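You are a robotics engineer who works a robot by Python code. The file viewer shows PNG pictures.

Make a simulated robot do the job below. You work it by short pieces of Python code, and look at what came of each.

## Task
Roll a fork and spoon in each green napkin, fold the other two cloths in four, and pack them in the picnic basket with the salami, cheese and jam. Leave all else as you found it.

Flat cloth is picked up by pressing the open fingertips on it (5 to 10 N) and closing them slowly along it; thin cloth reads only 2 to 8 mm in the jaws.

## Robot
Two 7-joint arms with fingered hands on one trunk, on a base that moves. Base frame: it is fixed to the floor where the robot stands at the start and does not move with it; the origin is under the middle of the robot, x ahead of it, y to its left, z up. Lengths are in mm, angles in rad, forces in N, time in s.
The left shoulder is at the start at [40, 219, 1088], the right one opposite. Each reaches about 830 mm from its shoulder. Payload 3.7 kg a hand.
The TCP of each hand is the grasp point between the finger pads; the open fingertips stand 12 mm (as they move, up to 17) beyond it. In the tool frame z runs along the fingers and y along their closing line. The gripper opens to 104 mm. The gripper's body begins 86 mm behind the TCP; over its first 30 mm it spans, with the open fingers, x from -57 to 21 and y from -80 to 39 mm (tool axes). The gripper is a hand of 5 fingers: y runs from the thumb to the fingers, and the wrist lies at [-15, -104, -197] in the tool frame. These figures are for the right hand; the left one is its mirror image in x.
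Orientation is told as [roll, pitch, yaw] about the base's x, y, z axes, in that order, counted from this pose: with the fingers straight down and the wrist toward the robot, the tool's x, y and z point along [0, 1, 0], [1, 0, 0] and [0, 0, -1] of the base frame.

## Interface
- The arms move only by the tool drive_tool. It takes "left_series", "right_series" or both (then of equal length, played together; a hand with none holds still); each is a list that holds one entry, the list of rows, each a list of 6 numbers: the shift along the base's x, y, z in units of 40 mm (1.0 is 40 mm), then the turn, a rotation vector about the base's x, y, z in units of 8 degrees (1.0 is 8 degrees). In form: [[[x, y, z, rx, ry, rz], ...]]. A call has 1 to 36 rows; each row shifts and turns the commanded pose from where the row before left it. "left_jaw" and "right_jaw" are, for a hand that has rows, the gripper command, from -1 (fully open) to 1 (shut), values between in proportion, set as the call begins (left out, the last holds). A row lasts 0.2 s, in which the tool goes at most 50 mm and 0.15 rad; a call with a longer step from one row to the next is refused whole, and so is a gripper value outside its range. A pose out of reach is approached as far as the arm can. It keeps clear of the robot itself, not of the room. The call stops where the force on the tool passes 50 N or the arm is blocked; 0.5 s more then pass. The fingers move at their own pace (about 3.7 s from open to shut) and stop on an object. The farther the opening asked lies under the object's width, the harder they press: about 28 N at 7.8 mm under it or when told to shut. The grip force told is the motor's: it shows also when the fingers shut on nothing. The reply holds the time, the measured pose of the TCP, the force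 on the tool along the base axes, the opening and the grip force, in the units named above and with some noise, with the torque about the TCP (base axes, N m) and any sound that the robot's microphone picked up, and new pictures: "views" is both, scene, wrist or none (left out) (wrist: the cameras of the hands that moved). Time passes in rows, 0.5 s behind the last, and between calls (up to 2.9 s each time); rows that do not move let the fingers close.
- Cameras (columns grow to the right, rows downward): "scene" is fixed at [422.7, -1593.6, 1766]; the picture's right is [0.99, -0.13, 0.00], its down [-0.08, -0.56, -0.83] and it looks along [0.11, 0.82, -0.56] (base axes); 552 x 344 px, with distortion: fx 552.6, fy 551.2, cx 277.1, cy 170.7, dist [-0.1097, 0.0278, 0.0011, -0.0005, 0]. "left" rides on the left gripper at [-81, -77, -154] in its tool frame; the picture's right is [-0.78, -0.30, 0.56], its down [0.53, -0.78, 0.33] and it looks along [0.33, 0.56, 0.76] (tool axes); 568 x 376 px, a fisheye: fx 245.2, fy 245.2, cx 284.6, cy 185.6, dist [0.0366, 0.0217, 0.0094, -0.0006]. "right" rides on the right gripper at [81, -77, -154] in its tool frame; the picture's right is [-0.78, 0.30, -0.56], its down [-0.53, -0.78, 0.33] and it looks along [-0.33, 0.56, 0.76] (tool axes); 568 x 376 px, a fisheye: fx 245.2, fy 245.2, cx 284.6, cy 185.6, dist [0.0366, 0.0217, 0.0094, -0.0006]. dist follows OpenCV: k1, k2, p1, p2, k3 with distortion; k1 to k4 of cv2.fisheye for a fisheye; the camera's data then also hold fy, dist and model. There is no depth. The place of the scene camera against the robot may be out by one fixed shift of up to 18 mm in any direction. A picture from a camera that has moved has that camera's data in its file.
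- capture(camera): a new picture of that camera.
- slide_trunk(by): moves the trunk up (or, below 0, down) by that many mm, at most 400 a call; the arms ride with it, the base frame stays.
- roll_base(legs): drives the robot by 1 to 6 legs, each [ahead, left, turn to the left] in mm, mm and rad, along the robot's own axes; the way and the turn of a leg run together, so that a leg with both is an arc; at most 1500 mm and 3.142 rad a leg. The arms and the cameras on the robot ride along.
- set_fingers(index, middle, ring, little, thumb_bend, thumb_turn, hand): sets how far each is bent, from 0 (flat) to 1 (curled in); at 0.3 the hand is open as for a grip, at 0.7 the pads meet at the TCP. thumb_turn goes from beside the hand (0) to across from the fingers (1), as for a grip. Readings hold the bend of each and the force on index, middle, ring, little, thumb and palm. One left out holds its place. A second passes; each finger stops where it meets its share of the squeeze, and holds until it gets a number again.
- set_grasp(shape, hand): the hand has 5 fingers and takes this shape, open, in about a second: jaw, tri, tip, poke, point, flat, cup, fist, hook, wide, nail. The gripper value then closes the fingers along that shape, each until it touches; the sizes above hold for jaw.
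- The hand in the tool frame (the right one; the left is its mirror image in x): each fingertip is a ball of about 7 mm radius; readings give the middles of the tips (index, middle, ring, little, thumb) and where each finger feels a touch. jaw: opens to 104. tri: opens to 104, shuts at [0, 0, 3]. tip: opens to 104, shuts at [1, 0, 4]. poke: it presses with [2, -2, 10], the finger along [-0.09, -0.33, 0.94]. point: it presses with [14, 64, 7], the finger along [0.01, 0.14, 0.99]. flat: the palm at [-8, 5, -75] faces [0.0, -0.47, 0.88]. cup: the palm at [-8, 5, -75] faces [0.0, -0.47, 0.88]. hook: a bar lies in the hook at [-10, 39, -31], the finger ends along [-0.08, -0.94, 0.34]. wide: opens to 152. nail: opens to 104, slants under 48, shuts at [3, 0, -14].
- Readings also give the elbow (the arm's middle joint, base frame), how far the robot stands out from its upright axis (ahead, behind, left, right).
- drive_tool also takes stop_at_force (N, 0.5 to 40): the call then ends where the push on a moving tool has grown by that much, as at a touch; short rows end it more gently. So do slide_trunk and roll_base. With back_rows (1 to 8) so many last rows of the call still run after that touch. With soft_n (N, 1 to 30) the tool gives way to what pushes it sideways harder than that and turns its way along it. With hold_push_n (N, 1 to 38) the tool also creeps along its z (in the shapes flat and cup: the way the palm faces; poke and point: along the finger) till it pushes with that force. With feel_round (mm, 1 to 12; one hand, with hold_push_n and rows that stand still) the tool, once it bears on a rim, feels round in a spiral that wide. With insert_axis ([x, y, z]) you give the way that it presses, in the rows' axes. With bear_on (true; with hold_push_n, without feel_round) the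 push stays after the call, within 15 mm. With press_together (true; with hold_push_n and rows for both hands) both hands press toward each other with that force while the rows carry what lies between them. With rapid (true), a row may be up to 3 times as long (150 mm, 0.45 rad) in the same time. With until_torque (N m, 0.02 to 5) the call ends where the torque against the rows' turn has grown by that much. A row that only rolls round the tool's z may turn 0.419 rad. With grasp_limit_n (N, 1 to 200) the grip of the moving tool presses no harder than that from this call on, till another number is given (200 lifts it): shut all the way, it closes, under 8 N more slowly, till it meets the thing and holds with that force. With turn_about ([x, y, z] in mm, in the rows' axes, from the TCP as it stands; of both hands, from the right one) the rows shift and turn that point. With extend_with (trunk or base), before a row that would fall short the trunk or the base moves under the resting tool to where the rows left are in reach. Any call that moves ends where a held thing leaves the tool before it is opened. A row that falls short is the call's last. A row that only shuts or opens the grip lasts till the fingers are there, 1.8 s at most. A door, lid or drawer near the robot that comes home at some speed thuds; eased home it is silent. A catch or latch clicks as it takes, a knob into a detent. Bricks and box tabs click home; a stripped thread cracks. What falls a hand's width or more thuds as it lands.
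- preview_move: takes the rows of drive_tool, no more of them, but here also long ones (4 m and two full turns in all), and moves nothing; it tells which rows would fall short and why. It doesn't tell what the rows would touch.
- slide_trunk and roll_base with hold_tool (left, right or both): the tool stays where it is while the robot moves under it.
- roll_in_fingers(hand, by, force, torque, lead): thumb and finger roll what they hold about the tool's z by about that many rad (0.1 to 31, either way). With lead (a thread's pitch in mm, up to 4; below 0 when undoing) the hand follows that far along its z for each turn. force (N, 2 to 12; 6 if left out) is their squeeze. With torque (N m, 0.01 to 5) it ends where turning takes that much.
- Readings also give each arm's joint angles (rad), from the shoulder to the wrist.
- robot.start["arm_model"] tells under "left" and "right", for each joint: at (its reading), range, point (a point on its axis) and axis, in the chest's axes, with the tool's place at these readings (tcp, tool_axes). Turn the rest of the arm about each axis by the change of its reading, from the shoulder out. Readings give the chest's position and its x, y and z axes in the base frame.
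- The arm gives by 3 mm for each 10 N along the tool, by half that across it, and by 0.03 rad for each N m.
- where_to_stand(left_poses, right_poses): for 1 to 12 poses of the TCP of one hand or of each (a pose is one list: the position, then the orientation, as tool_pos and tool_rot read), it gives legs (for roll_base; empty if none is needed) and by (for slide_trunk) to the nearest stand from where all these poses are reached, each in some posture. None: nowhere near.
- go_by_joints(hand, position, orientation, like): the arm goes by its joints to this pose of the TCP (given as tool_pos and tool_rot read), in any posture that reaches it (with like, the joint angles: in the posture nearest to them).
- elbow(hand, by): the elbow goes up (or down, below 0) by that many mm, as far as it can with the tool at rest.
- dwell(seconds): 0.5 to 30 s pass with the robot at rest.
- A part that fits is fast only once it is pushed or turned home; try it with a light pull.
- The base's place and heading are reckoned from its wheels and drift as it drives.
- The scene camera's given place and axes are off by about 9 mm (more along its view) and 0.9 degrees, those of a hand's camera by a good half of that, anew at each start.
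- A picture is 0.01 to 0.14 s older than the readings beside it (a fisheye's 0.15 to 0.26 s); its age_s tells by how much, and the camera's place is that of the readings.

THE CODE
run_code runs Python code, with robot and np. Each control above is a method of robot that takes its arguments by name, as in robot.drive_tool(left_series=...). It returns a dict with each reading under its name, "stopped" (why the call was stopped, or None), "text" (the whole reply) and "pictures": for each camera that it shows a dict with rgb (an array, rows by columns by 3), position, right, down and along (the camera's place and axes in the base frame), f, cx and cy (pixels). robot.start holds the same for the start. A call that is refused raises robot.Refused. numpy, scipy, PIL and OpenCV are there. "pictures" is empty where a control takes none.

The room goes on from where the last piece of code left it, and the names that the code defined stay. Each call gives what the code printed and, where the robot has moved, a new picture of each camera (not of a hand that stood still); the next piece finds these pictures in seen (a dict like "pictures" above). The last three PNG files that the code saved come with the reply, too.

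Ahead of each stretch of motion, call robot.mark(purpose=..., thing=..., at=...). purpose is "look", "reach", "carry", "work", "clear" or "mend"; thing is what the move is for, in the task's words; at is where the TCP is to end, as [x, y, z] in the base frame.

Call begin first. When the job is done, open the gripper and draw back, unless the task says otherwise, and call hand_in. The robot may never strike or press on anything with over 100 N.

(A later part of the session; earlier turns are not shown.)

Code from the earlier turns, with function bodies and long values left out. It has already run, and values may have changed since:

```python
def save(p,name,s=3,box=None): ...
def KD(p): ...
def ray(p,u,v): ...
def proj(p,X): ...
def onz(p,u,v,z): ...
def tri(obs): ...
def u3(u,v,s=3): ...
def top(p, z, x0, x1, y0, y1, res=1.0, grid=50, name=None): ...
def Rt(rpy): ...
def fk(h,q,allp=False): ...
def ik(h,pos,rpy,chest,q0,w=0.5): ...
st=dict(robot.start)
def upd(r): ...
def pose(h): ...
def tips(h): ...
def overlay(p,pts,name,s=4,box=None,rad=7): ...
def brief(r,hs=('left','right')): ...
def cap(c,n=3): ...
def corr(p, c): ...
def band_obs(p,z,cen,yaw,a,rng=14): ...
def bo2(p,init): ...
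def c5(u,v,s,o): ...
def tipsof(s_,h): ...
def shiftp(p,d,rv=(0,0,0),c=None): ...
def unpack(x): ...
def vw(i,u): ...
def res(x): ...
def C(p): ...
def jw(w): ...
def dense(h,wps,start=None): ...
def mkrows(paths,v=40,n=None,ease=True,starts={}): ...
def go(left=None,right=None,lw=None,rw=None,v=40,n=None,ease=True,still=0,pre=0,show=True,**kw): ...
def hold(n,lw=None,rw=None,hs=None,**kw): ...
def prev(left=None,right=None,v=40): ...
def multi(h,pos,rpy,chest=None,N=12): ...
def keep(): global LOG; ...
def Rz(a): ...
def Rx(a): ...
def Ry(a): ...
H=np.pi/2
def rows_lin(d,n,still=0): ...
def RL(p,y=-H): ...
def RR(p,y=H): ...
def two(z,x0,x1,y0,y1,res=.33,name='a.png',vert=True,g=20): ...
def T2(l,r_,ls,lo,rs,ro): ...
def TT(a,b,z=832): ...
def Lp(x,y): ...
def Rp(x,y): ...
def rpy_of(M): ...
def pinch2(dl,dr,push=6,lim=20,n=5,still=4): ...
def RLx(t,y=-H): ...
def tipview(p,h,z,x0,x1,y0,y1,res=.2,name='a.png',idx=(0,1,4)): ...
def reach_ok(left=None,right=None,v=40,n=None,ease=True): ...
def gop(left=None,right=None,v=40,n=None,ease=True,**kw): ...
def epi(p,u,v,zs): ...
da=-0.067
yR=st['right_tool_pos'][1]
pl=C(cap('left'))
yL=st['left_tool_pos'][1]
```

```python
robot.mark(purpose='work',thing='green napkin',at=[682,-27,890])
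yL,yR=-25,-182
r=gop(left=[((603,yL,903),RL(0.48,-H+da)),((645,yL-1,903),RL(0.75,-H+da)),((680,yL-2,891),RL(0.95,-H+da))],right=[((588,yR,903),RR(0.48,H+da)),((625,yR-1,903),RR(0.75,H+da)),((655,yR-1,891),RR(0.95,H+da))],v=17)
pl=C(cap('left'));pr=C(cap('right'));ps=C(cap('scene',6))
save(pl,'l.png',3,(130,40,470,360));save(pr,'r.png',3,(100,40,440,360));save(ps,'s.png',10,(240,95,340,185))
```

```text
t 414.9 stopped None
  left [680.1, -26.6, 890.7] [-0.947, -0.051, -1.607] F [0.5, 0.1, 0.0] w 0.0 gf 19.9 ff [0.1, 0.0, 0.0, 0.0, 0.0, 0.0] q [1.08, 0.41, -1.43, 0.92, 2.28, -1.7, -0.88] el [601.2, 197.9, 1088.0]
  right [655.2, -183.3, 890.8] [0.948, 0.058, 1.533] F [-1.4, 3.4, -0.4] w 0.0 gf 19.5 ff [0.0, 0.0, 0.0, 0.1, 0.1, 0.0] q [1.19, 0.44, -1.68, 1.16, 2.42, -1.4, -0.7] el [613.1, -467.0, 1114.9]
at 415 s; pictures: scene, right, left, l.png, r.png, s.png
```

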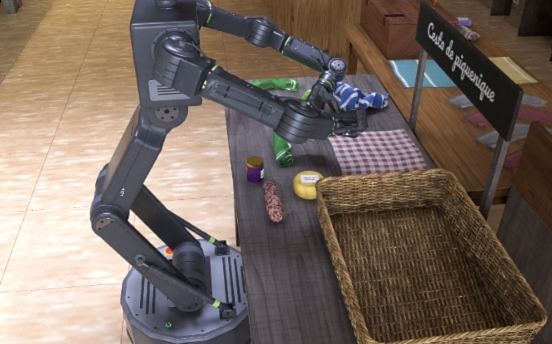

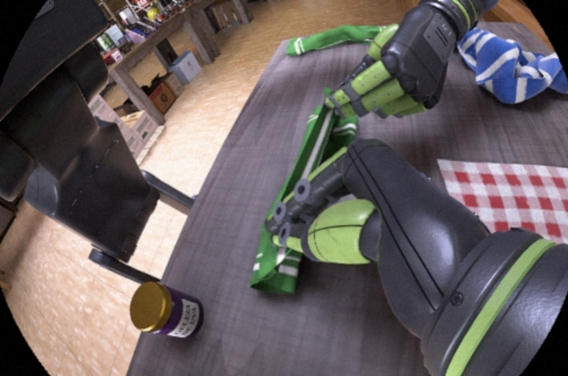

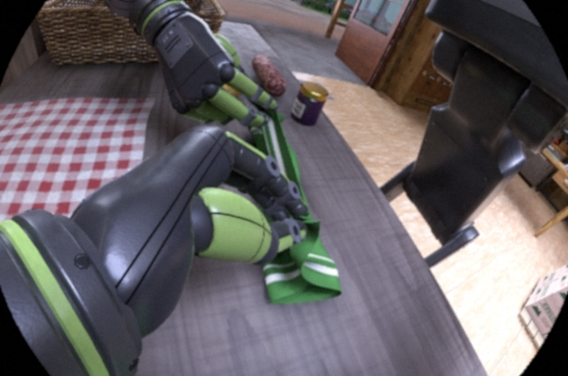

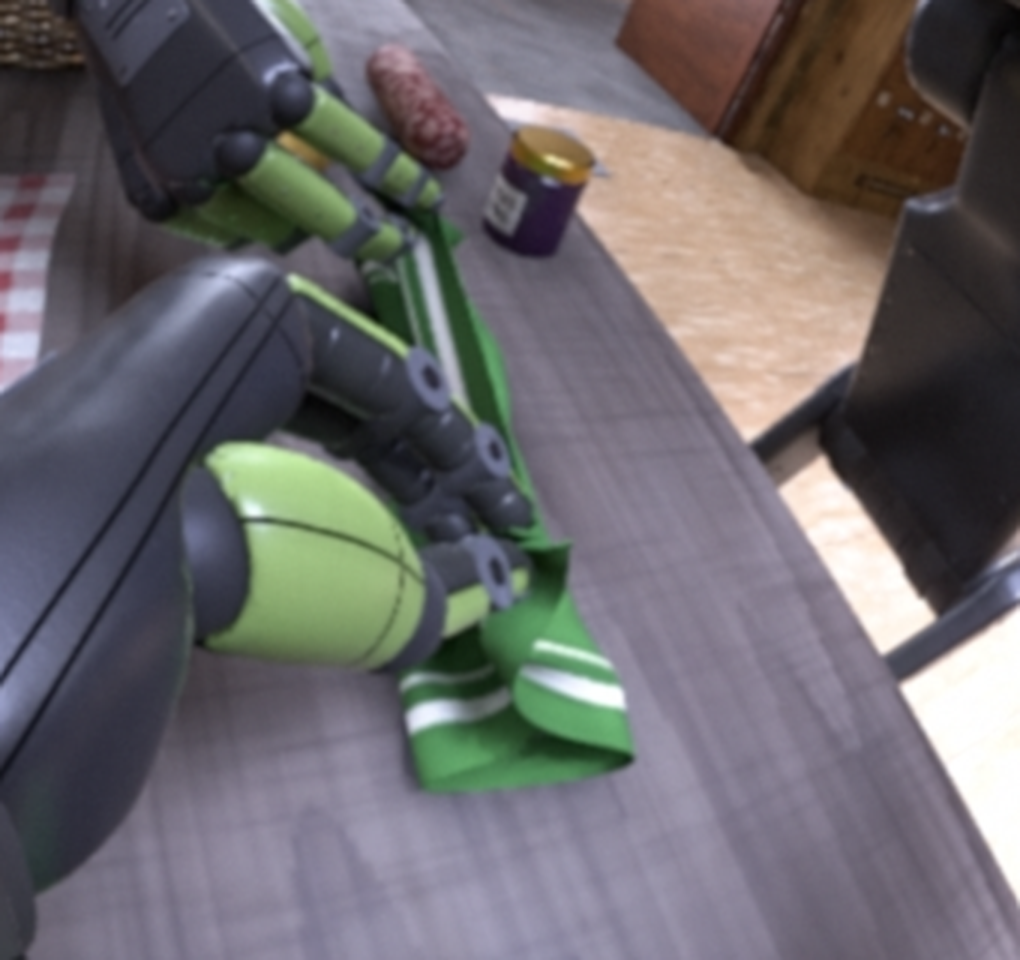

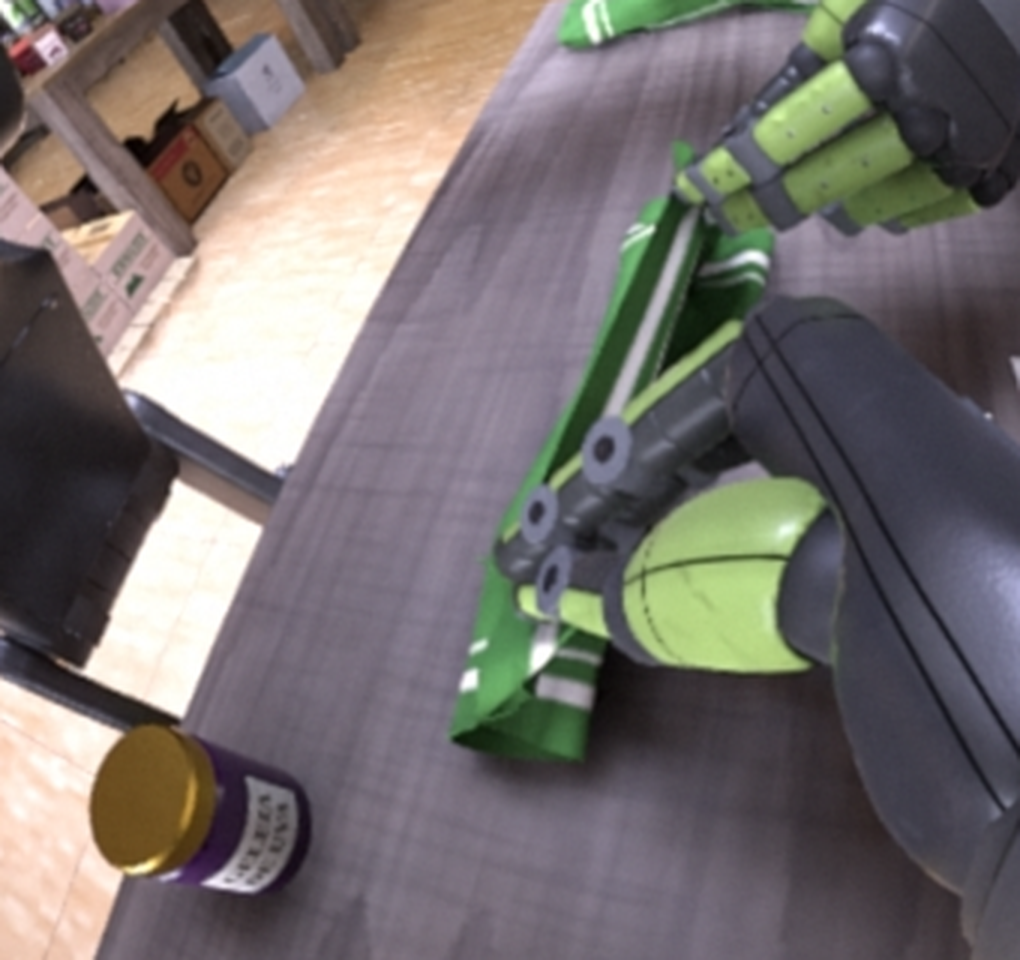

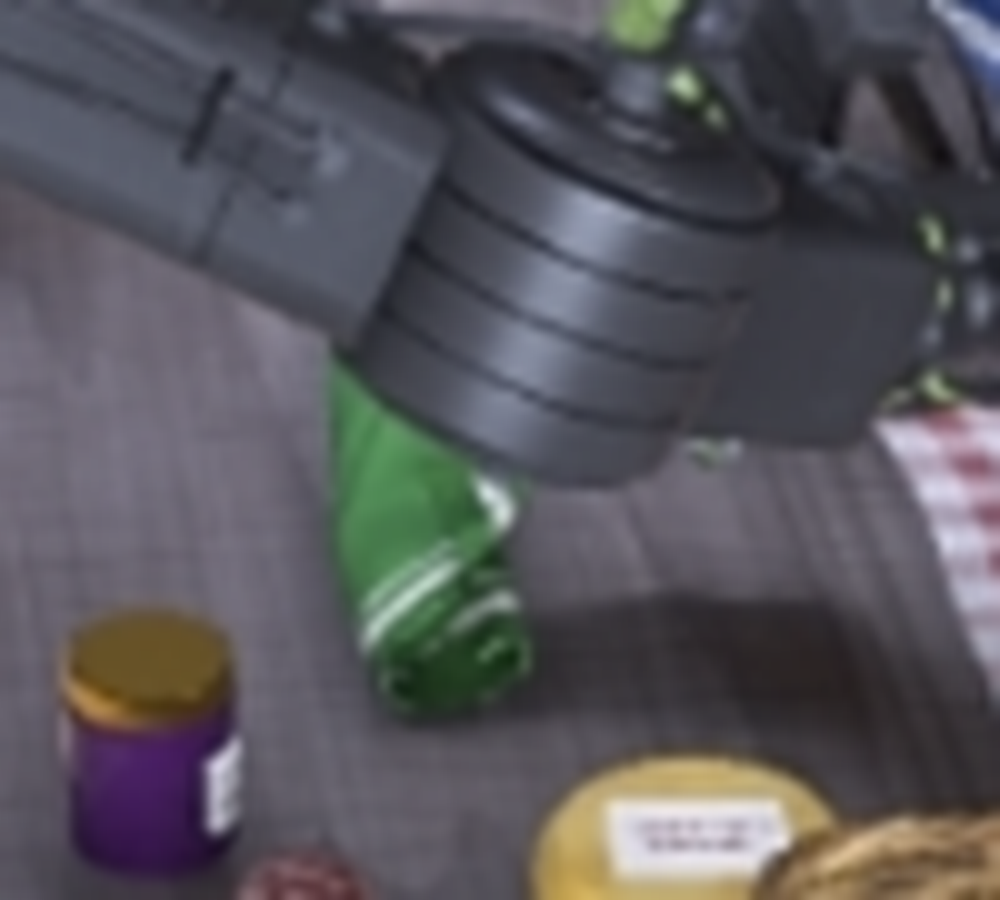

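```python
r=gop(left=[((703,yL-3,878),RL(1.02,-H+da))],right=[((680,yR-2,879),RR(1.02,H+da))],v=8,still=1)
pl=C(cap('left'));pr=C(cap('right'));ps=C(cap('scene',6))
save(pl,'l.png',3,(130,40,470,360));save(pr,'r.png',3,(100,40,440,360));save(ps,'s.png',10,(240,95,340,185))
```

```text
t 417.3 stopped None
  left [702.4, -27.5, 878.1] [-1.021, -0.057, -1.607] F [0.6, 0.5, 0.2] w 0.0 gf 20.1 ff [0.0, 0.0, 0.1, 0.0, 0.0, 0.1] q [1.09, 0.2, -1.44, 0.48, 2.27, -1.89, -1.02] el [617.1, 133.0, 1083.9]
  right [680.2, -183.9, 878.9] [1.018, 0.054, 1.534] F [-1.7, 3.1, -0.6] w 0.0 gf 19.9 ff [0.1, 0.0, 0.0, 0.0, 0.1, 0.1] q [1.15, 0.31, -1.66, 0.87, 2.45, -1.56, -0.78] el [620.2, -428.1, 1099.9]
at 421 s; pictures: scene, right, left, l.png, r.png, s.png
```

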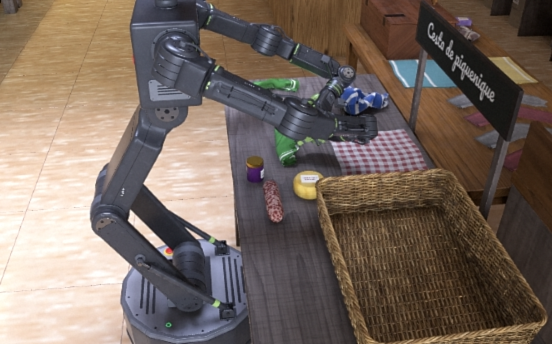

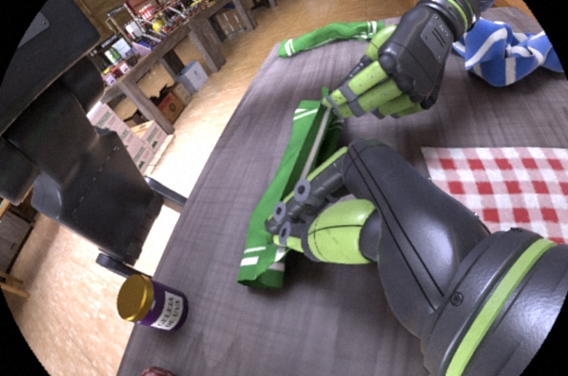

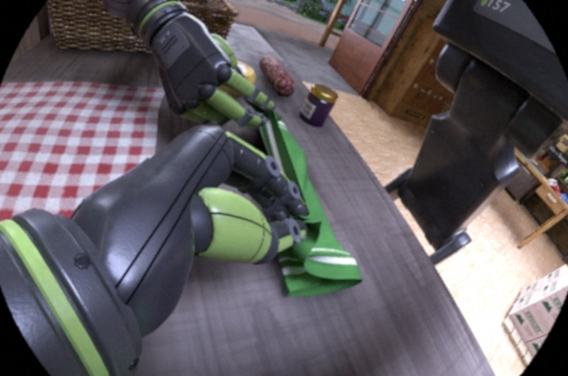

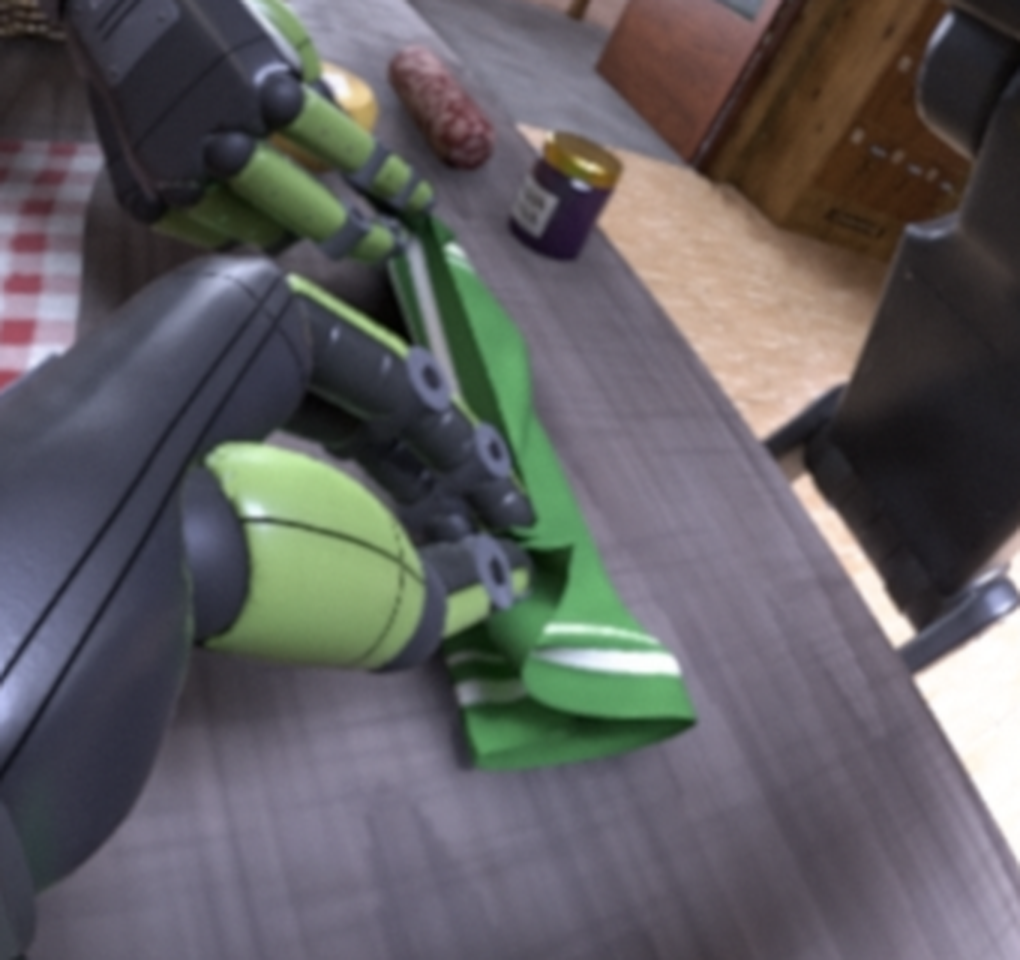

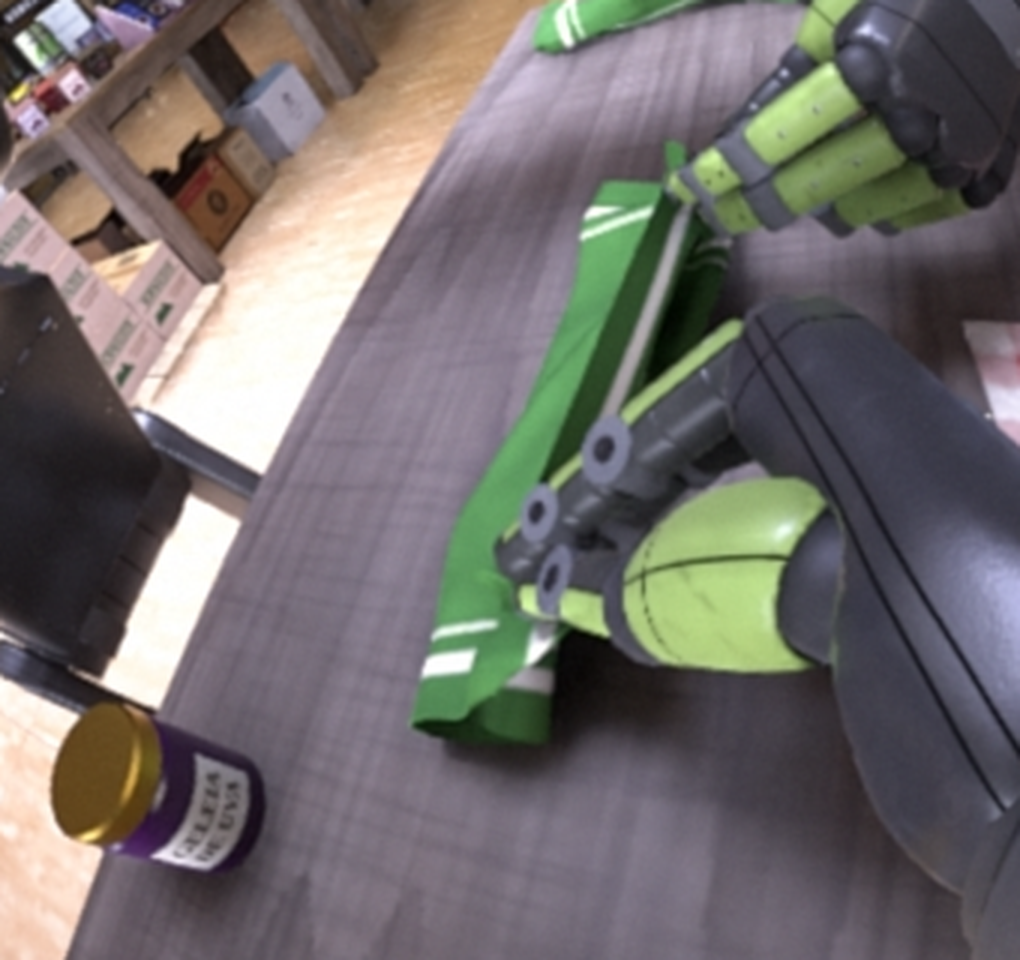

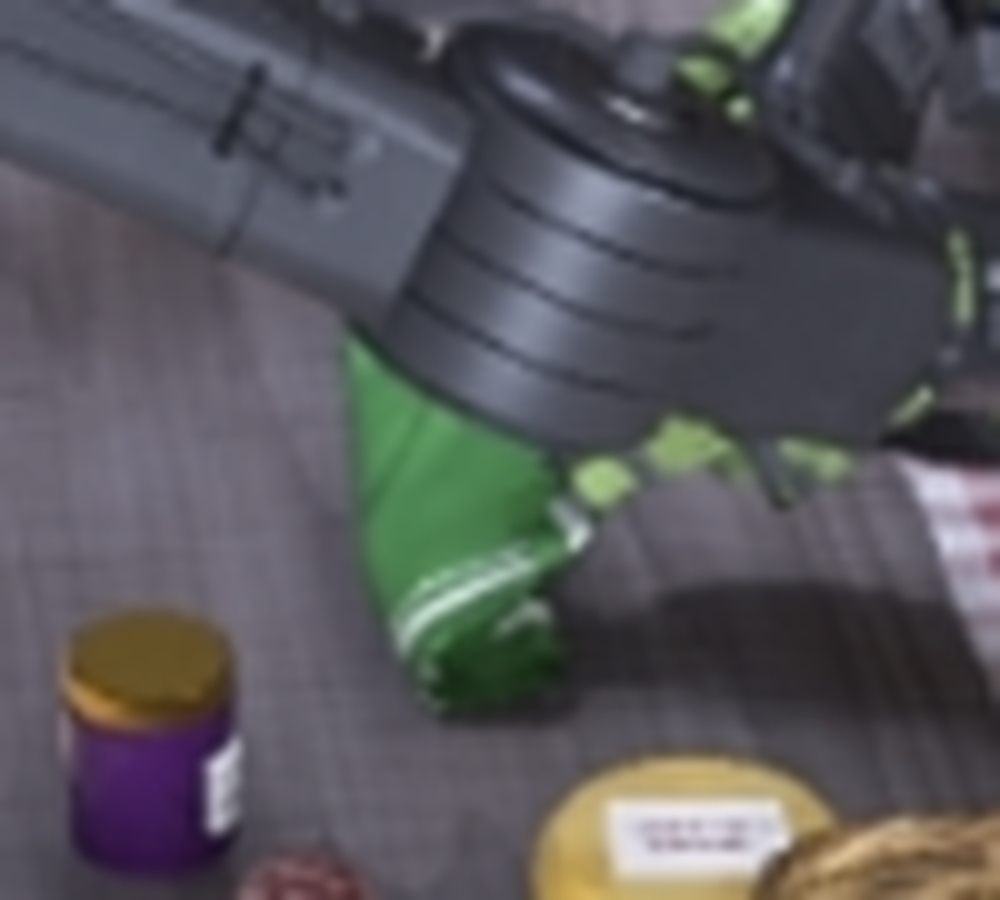

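```python
r=gop(left=[((714,yL-4,876),RL(0.98,-H+da))],v=8)
robot.mark(purpose='clear',thing='green napkin',at=[714,-29,900])
r=hold(5,lw=26,rw=26)
pl=C(cap('left'));pr=C(cap('right'));ps=C(cap('scene',6))
save(pl,'l.png',3,(130,40,470,360));save(pr,'r.png',3,(100,40,440,360));save(ps,'s.png',10,(240,95,340,185))
```

```text
t 425.5 stopped None
  left [714.7, -29.1, 875.6] [-0.979, -0.059, -1.606] F [0.3, 0.1, -0.1] w 0.0 gf 19.9 ff [0.0, 0.0, 0.0, 0.0, 0.1, 0.0] q [1.11, 0.14, -1.44, 0.35, 2.25, -1.91, -1.1] el [622.0, 113.0, 1088.9]
t 427.4 stopped None
  left [714.7, -29.0, 875.7] [-0.979, -0.059, -1.606] F [0.7, 0.6, 0.2] w 26.8 gf 0.0 ff [0.0, 0.0, 0.0, 0.0, 0.0, 0.0] q [1.11, 0.14, -1.44, 0.35, 2.25, -1.91, -1.1] el [621.9, 114.1, 1088.8]
  right [680.2, -184.2, 878.8] [1.018, 0.054, 1.534] F [-1.8, 2.7, -0.4] w 27.4 gf 0.0 ff [0.1, 0.0, 0.0, 0.0, 0.1, 0.1] q [1.15, 0.31, -1.66, 0.87, 2.45, -1.56, -0.78] el [620.2, -428.1, 1099.9]
at 427 s; pictures: scene, right, left, l.png, r.png, s.png
```

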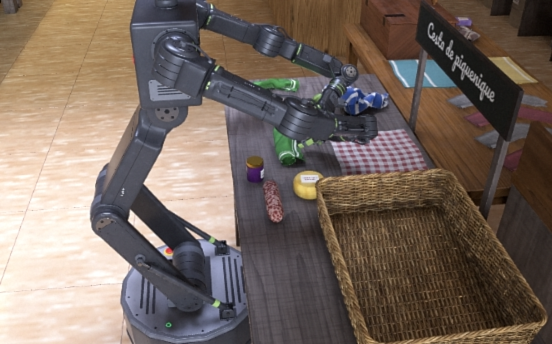

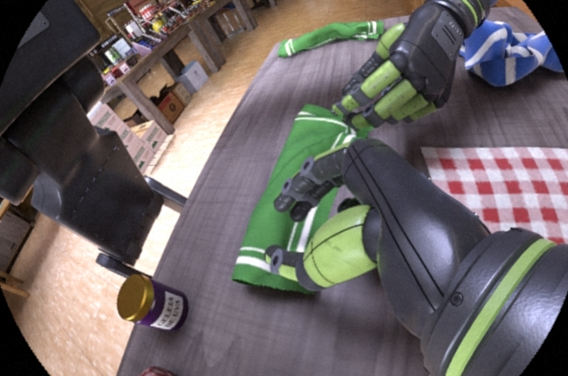

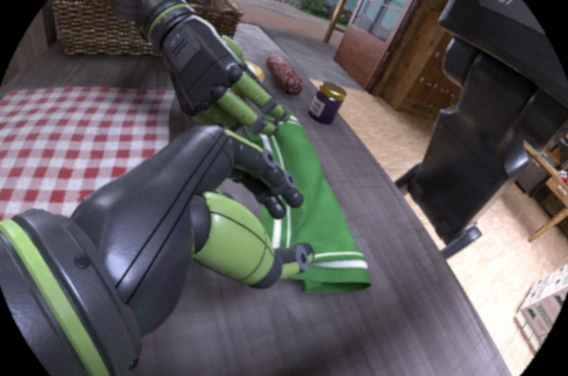

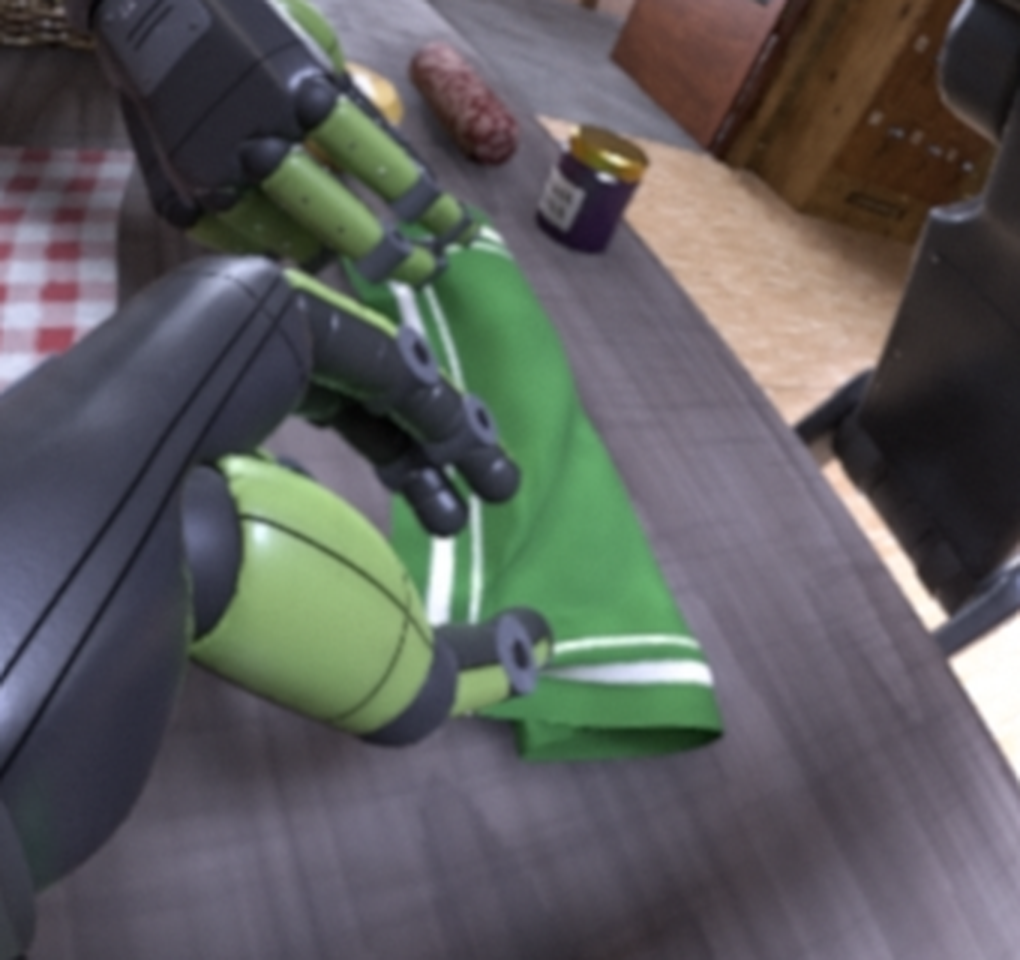

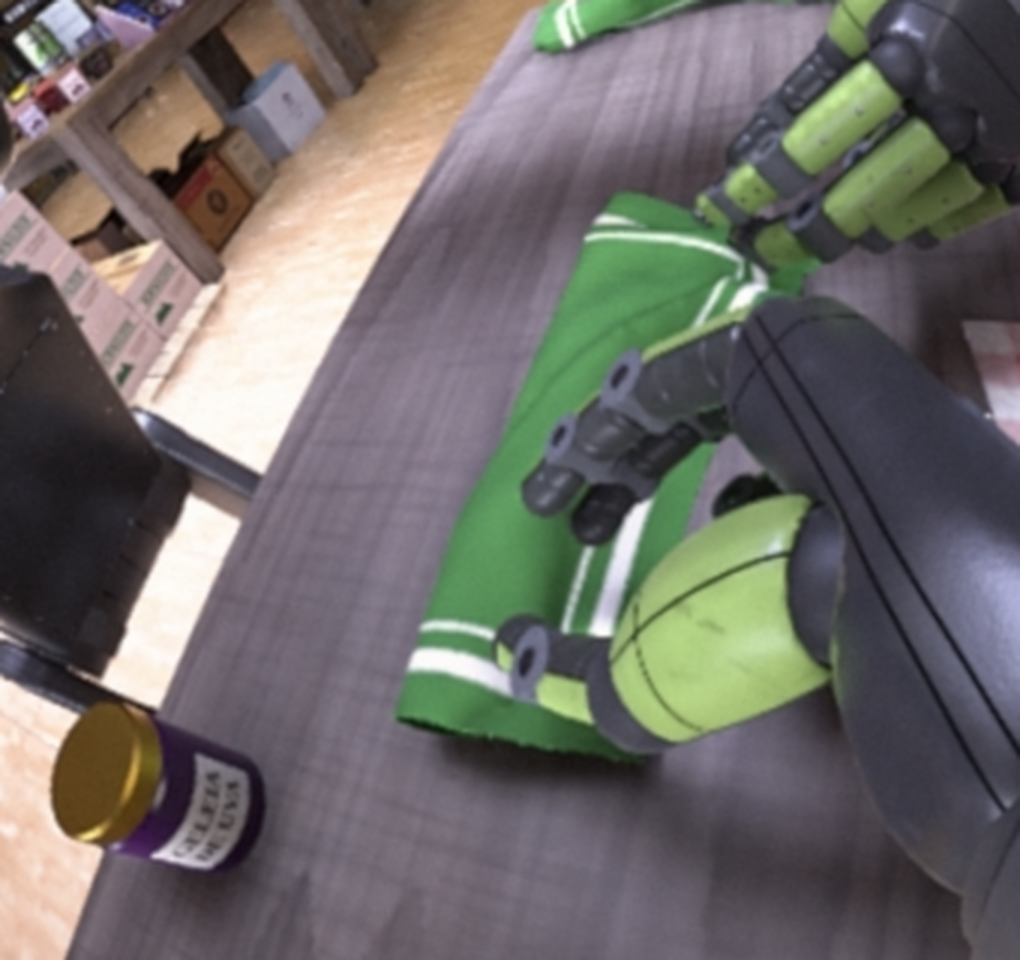

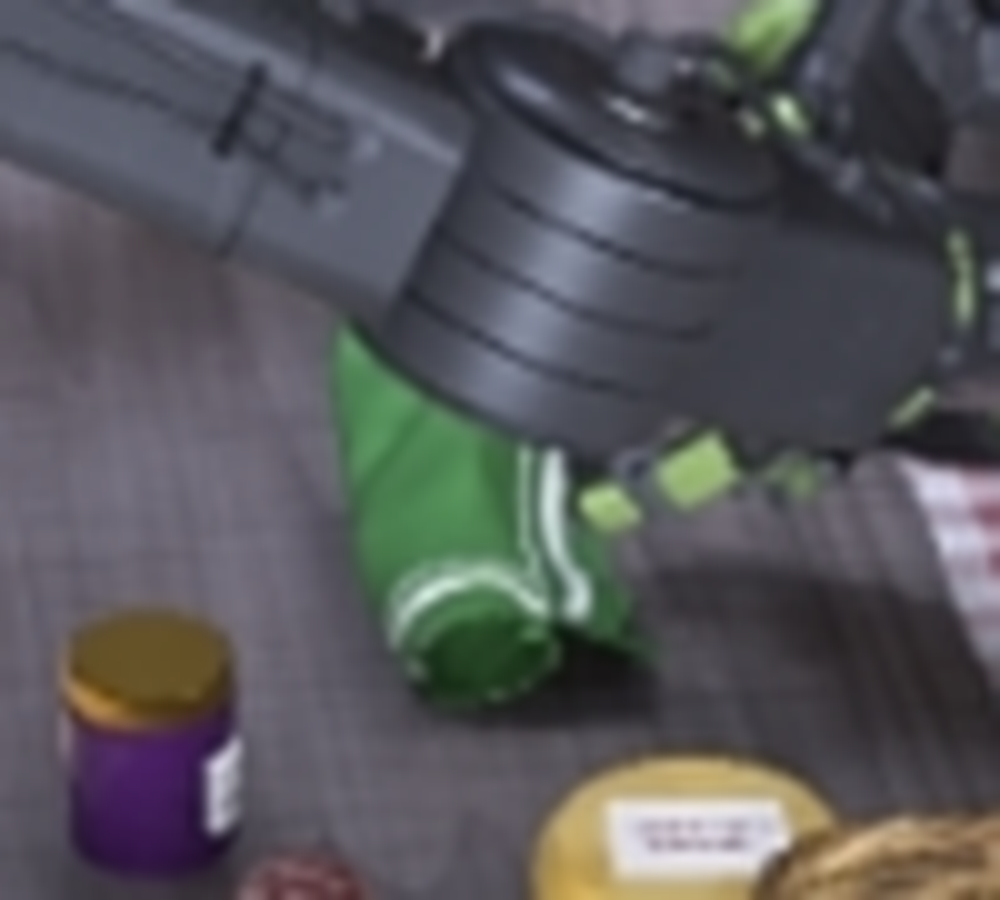

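```python
keep()
robot.mark(purpose='reach',thing='green napkin roll',at=[660,-103,835])
Lw=[((704,-28,915),RL(0.7)),((675,-62,925),RL(0.25,-0.75)),((660,-103,900),RL(0,-0.1))]
Rw=[((680,-198,918),RR(0.75)),((725,-270,940),RR(0.3)),((775,-296,930),RR(0))]
r=gop(left=Lw,right=Rw,lw=100,rw=38,v=32)
r=upd(robot.set_grasp(shape='jaw',hand='left'));brief(r,['left'])
pl=C(cap('left'));pr=C(cap('right'))
two(828,580,760,-260,50,0.33,name='a.png',vert=True)
```

```text
t 432.9 stopped None
  left [659.9, -103.3, 900.0] [0.004, 0.003, -0.101] F [0.1, -0.4, 0.2] w 96.4 gf 0.0 ff [0.1, 0.0, 0.0, 0.1, 0.0, 0.1] q [1.2, 0.45, -1.72, 2.24, 0.48, -1.64, 1.7] el [608.7, 210.0, 1117.0]
  right [774.6, -296.8, 930.3] [0.007, 0.005, 1.569] F [-0.2, 0.3, -0.2] w 38.4 gf 0.1 ff [0.0, 0.0, 0.0, 0.0, 0.0, 0.1] q [1.39, 0.86, -1.62, 1.56, 2.01, -1.0, -1.05] el [560.0, -575.0, 1186.0]
t 433.8 stopped None
  left [660.0, -103.3, 900.1] [0.004, 0.003, -0.101] F [0.0, -0.4, 0.3] w 95.8 gf 0.0 ff [0.0, 0.1, 0.0, 0.0, 0.0, 0.0] q [1.2, 0.45, -1.72, 2.24, 0.48, -1.64, 1.7] el [608.7, 210.0, 1117.0]
at 436 s; pictures: scene, right, left, a.png
```

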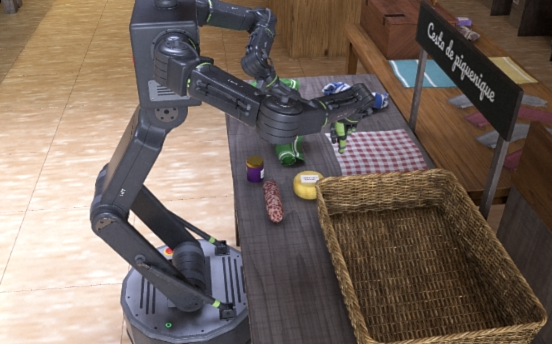

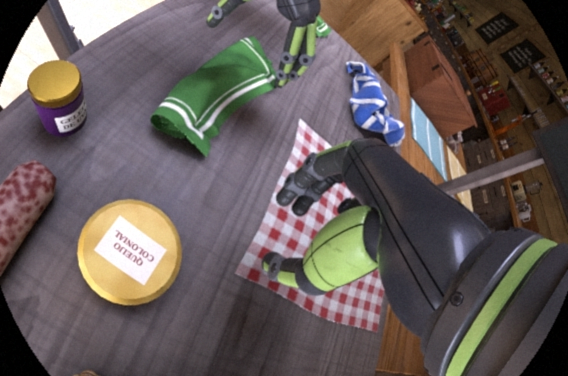

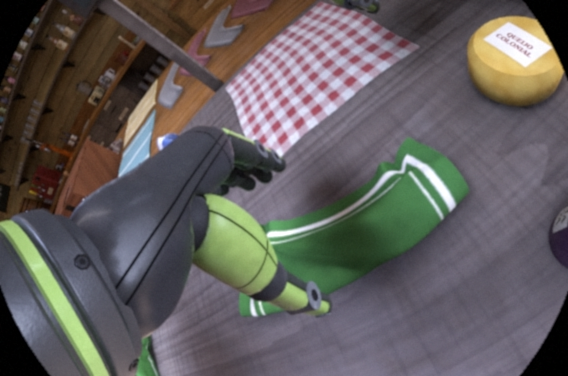

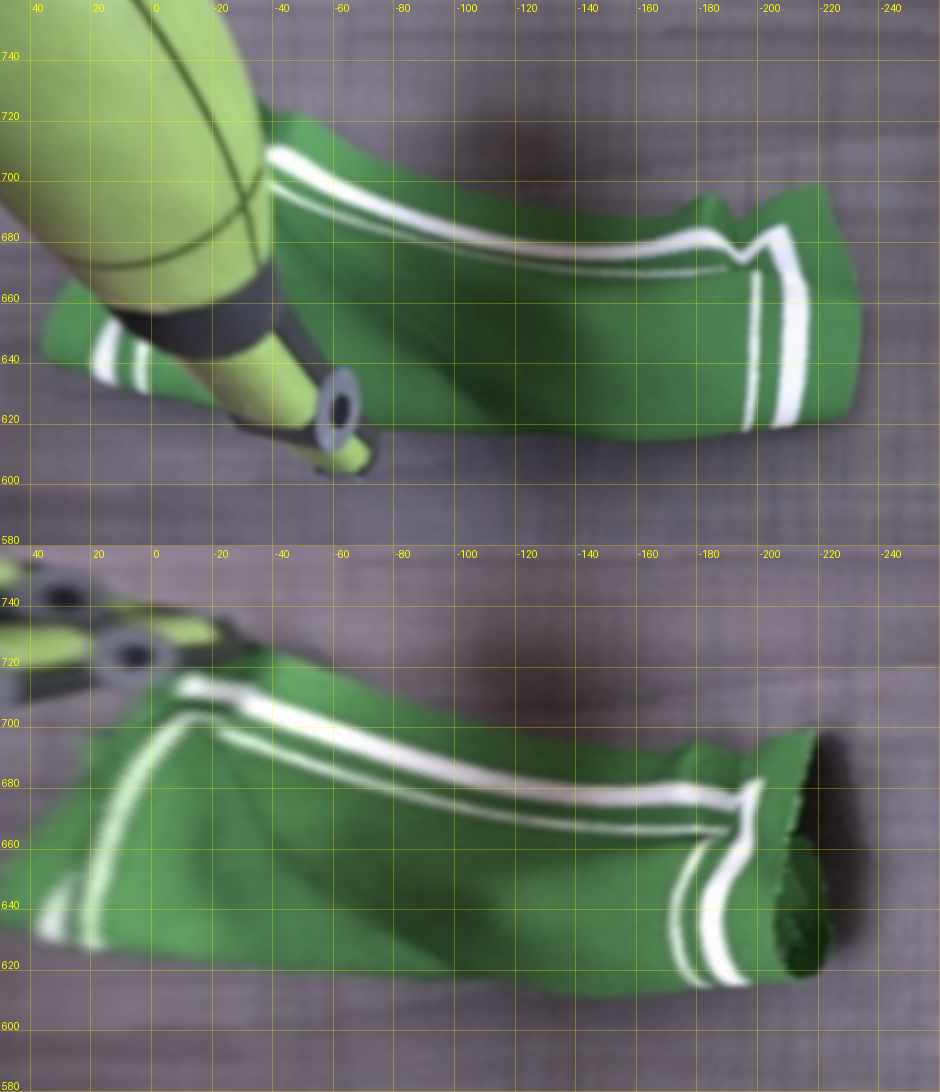

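```python
r=gop(left=[((648,-109,872),RL(0,-0.11)),((646,-109,834.5),RL(0,-0.11))],lw=66,v=9,still=1)
print(tips('left').round())
r=hold(12,lw=0,grasp_limit_n=10)
print(tips('left').round(),r.get('left_touch'))
pl=C(cap('left'));pr=C(cap('right'))
save(pl,'l.png',3,(150,60,500,370));save(pr,'r.png',6,(140,10,320,170))
```

```text
t 440.6 stopped None
  left [645.6, -109.2, 834.1] [-0.003, 0.005, -0.11] F [0.2, -0.4, 0.0] w 67.0 gf 0.0 ff [0.1, 0.0, 0.0, 0.0, 0.0, 0.1] q [1.08, 0.43, -1.84, 2.14, 0.3, -1.54, 1.75] el [595.0, 203.0, 1081.2]
[[ 685. -119.  830.]
 [ 687. -103.  830.]
 [ 689.  -87.  832.]
 [ 692.  -71.  845.]
 [ 604. -104.  831.]]
t 445.5 stopped None
  left [645.6, -109.2, 834.3] [-0.003, 0.005, -0.11] F [0.0, -0.5, 0.4] w 0.0 gf 10.0 ff [0.0, 0.0, 0.1, 0.0, 0.2, 0.0] q [1.08, 0.43, -1.84, 2.14, 0.3, -1.54, 1.75] el [595.0, 203.0, 1081.2]
[[ 650. -117.  829.]
 [ 650.  -99.  830.]
 [ 648.  -82.  833.]
 [ 652.  -66.  846.]
 [ 635. -109.  830.]] None
at 447 s; pictures: scene, left, l.png, r.png
```

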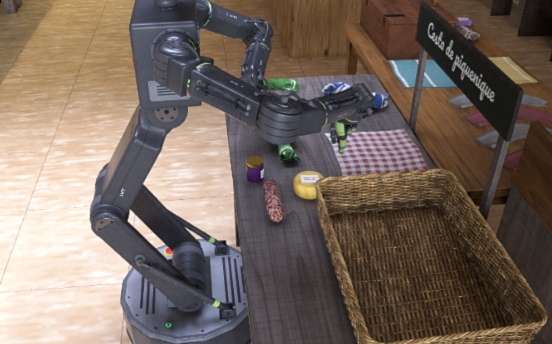

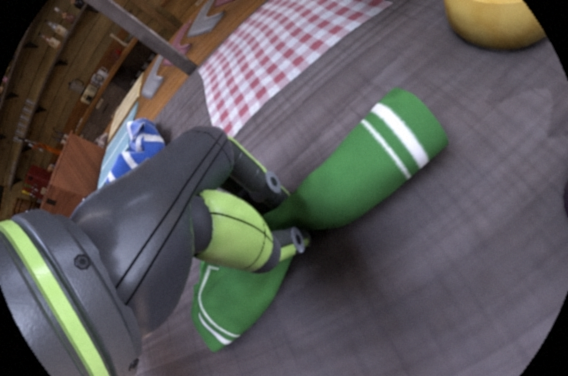

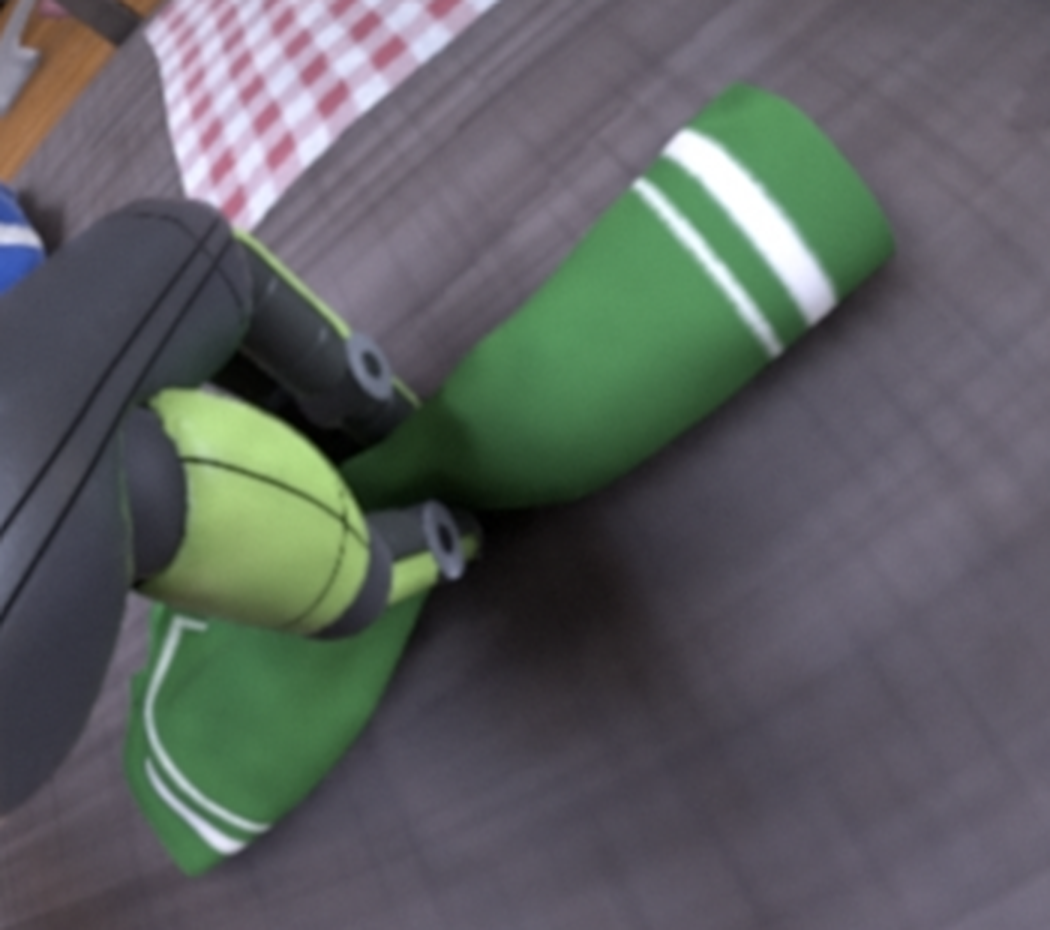

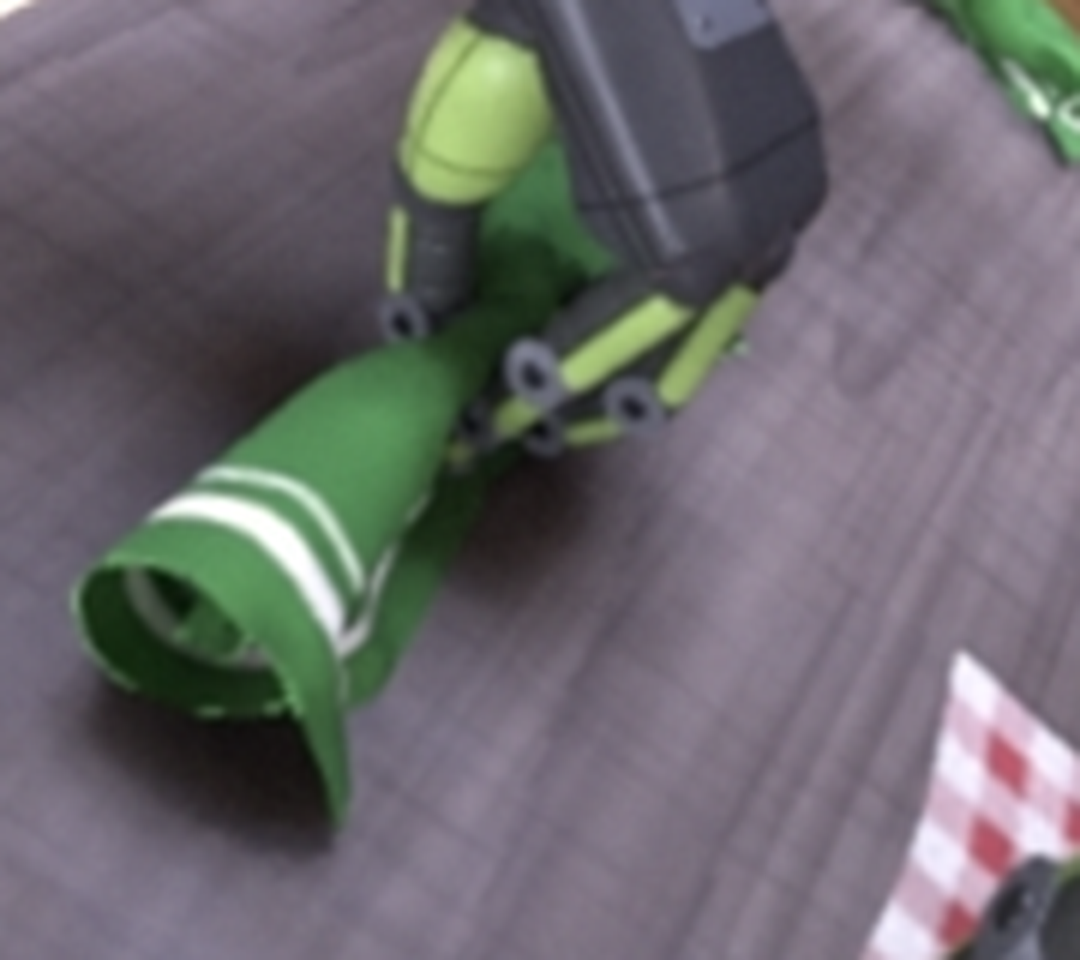

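```python
robot.mark(purpose='carry',thing='green napkin roll',at=[630,195,845])
r=gop(left=[((646,-109,880),RL(0,-0.11))],lw=0,grasp_limit_n=16,v=7,pre=1,still=3)
print(tips('left').round(),r.get('left_touch'),r.get('left_mean force'))
pl=C(cap('left'));pr=C(cap('right'));ps=C(cap('scene'))
save(pl,'l.png',3,(150,60,500,370));save(pr,'r.png',6,(140,0,320,160));save(ps,'s.png',8,(230,80,340,180))
```

```text
t 450.6 stopped None
  left [646.7, -109.2, 880.2] [-0.003, -0.004, -0.11] F [0.1, -0.4, -0.8] w 0.0 gf 16.0 ff [0.0, 0.1, 0.1, 0.0, 0.6, 0.0] q [1.15, 0.43, -1.77, 2.24, 0.4, -1.64, 1.74] el [604.9, 203.9, 1101.1]
[[ 647. -119.  876.]
 [ 651.  -99.  876.]
 [ 649.  -82.  879.]
 [ 653.  -66.  892.]
 [ 636. -109.  876.]] [None, None, None, None, [-0.9, -6.3, -6.7]] [-0.01, -0.38, -0.89]
at 453 s; pictures: scene, left, l.png, r.png, s.png
```

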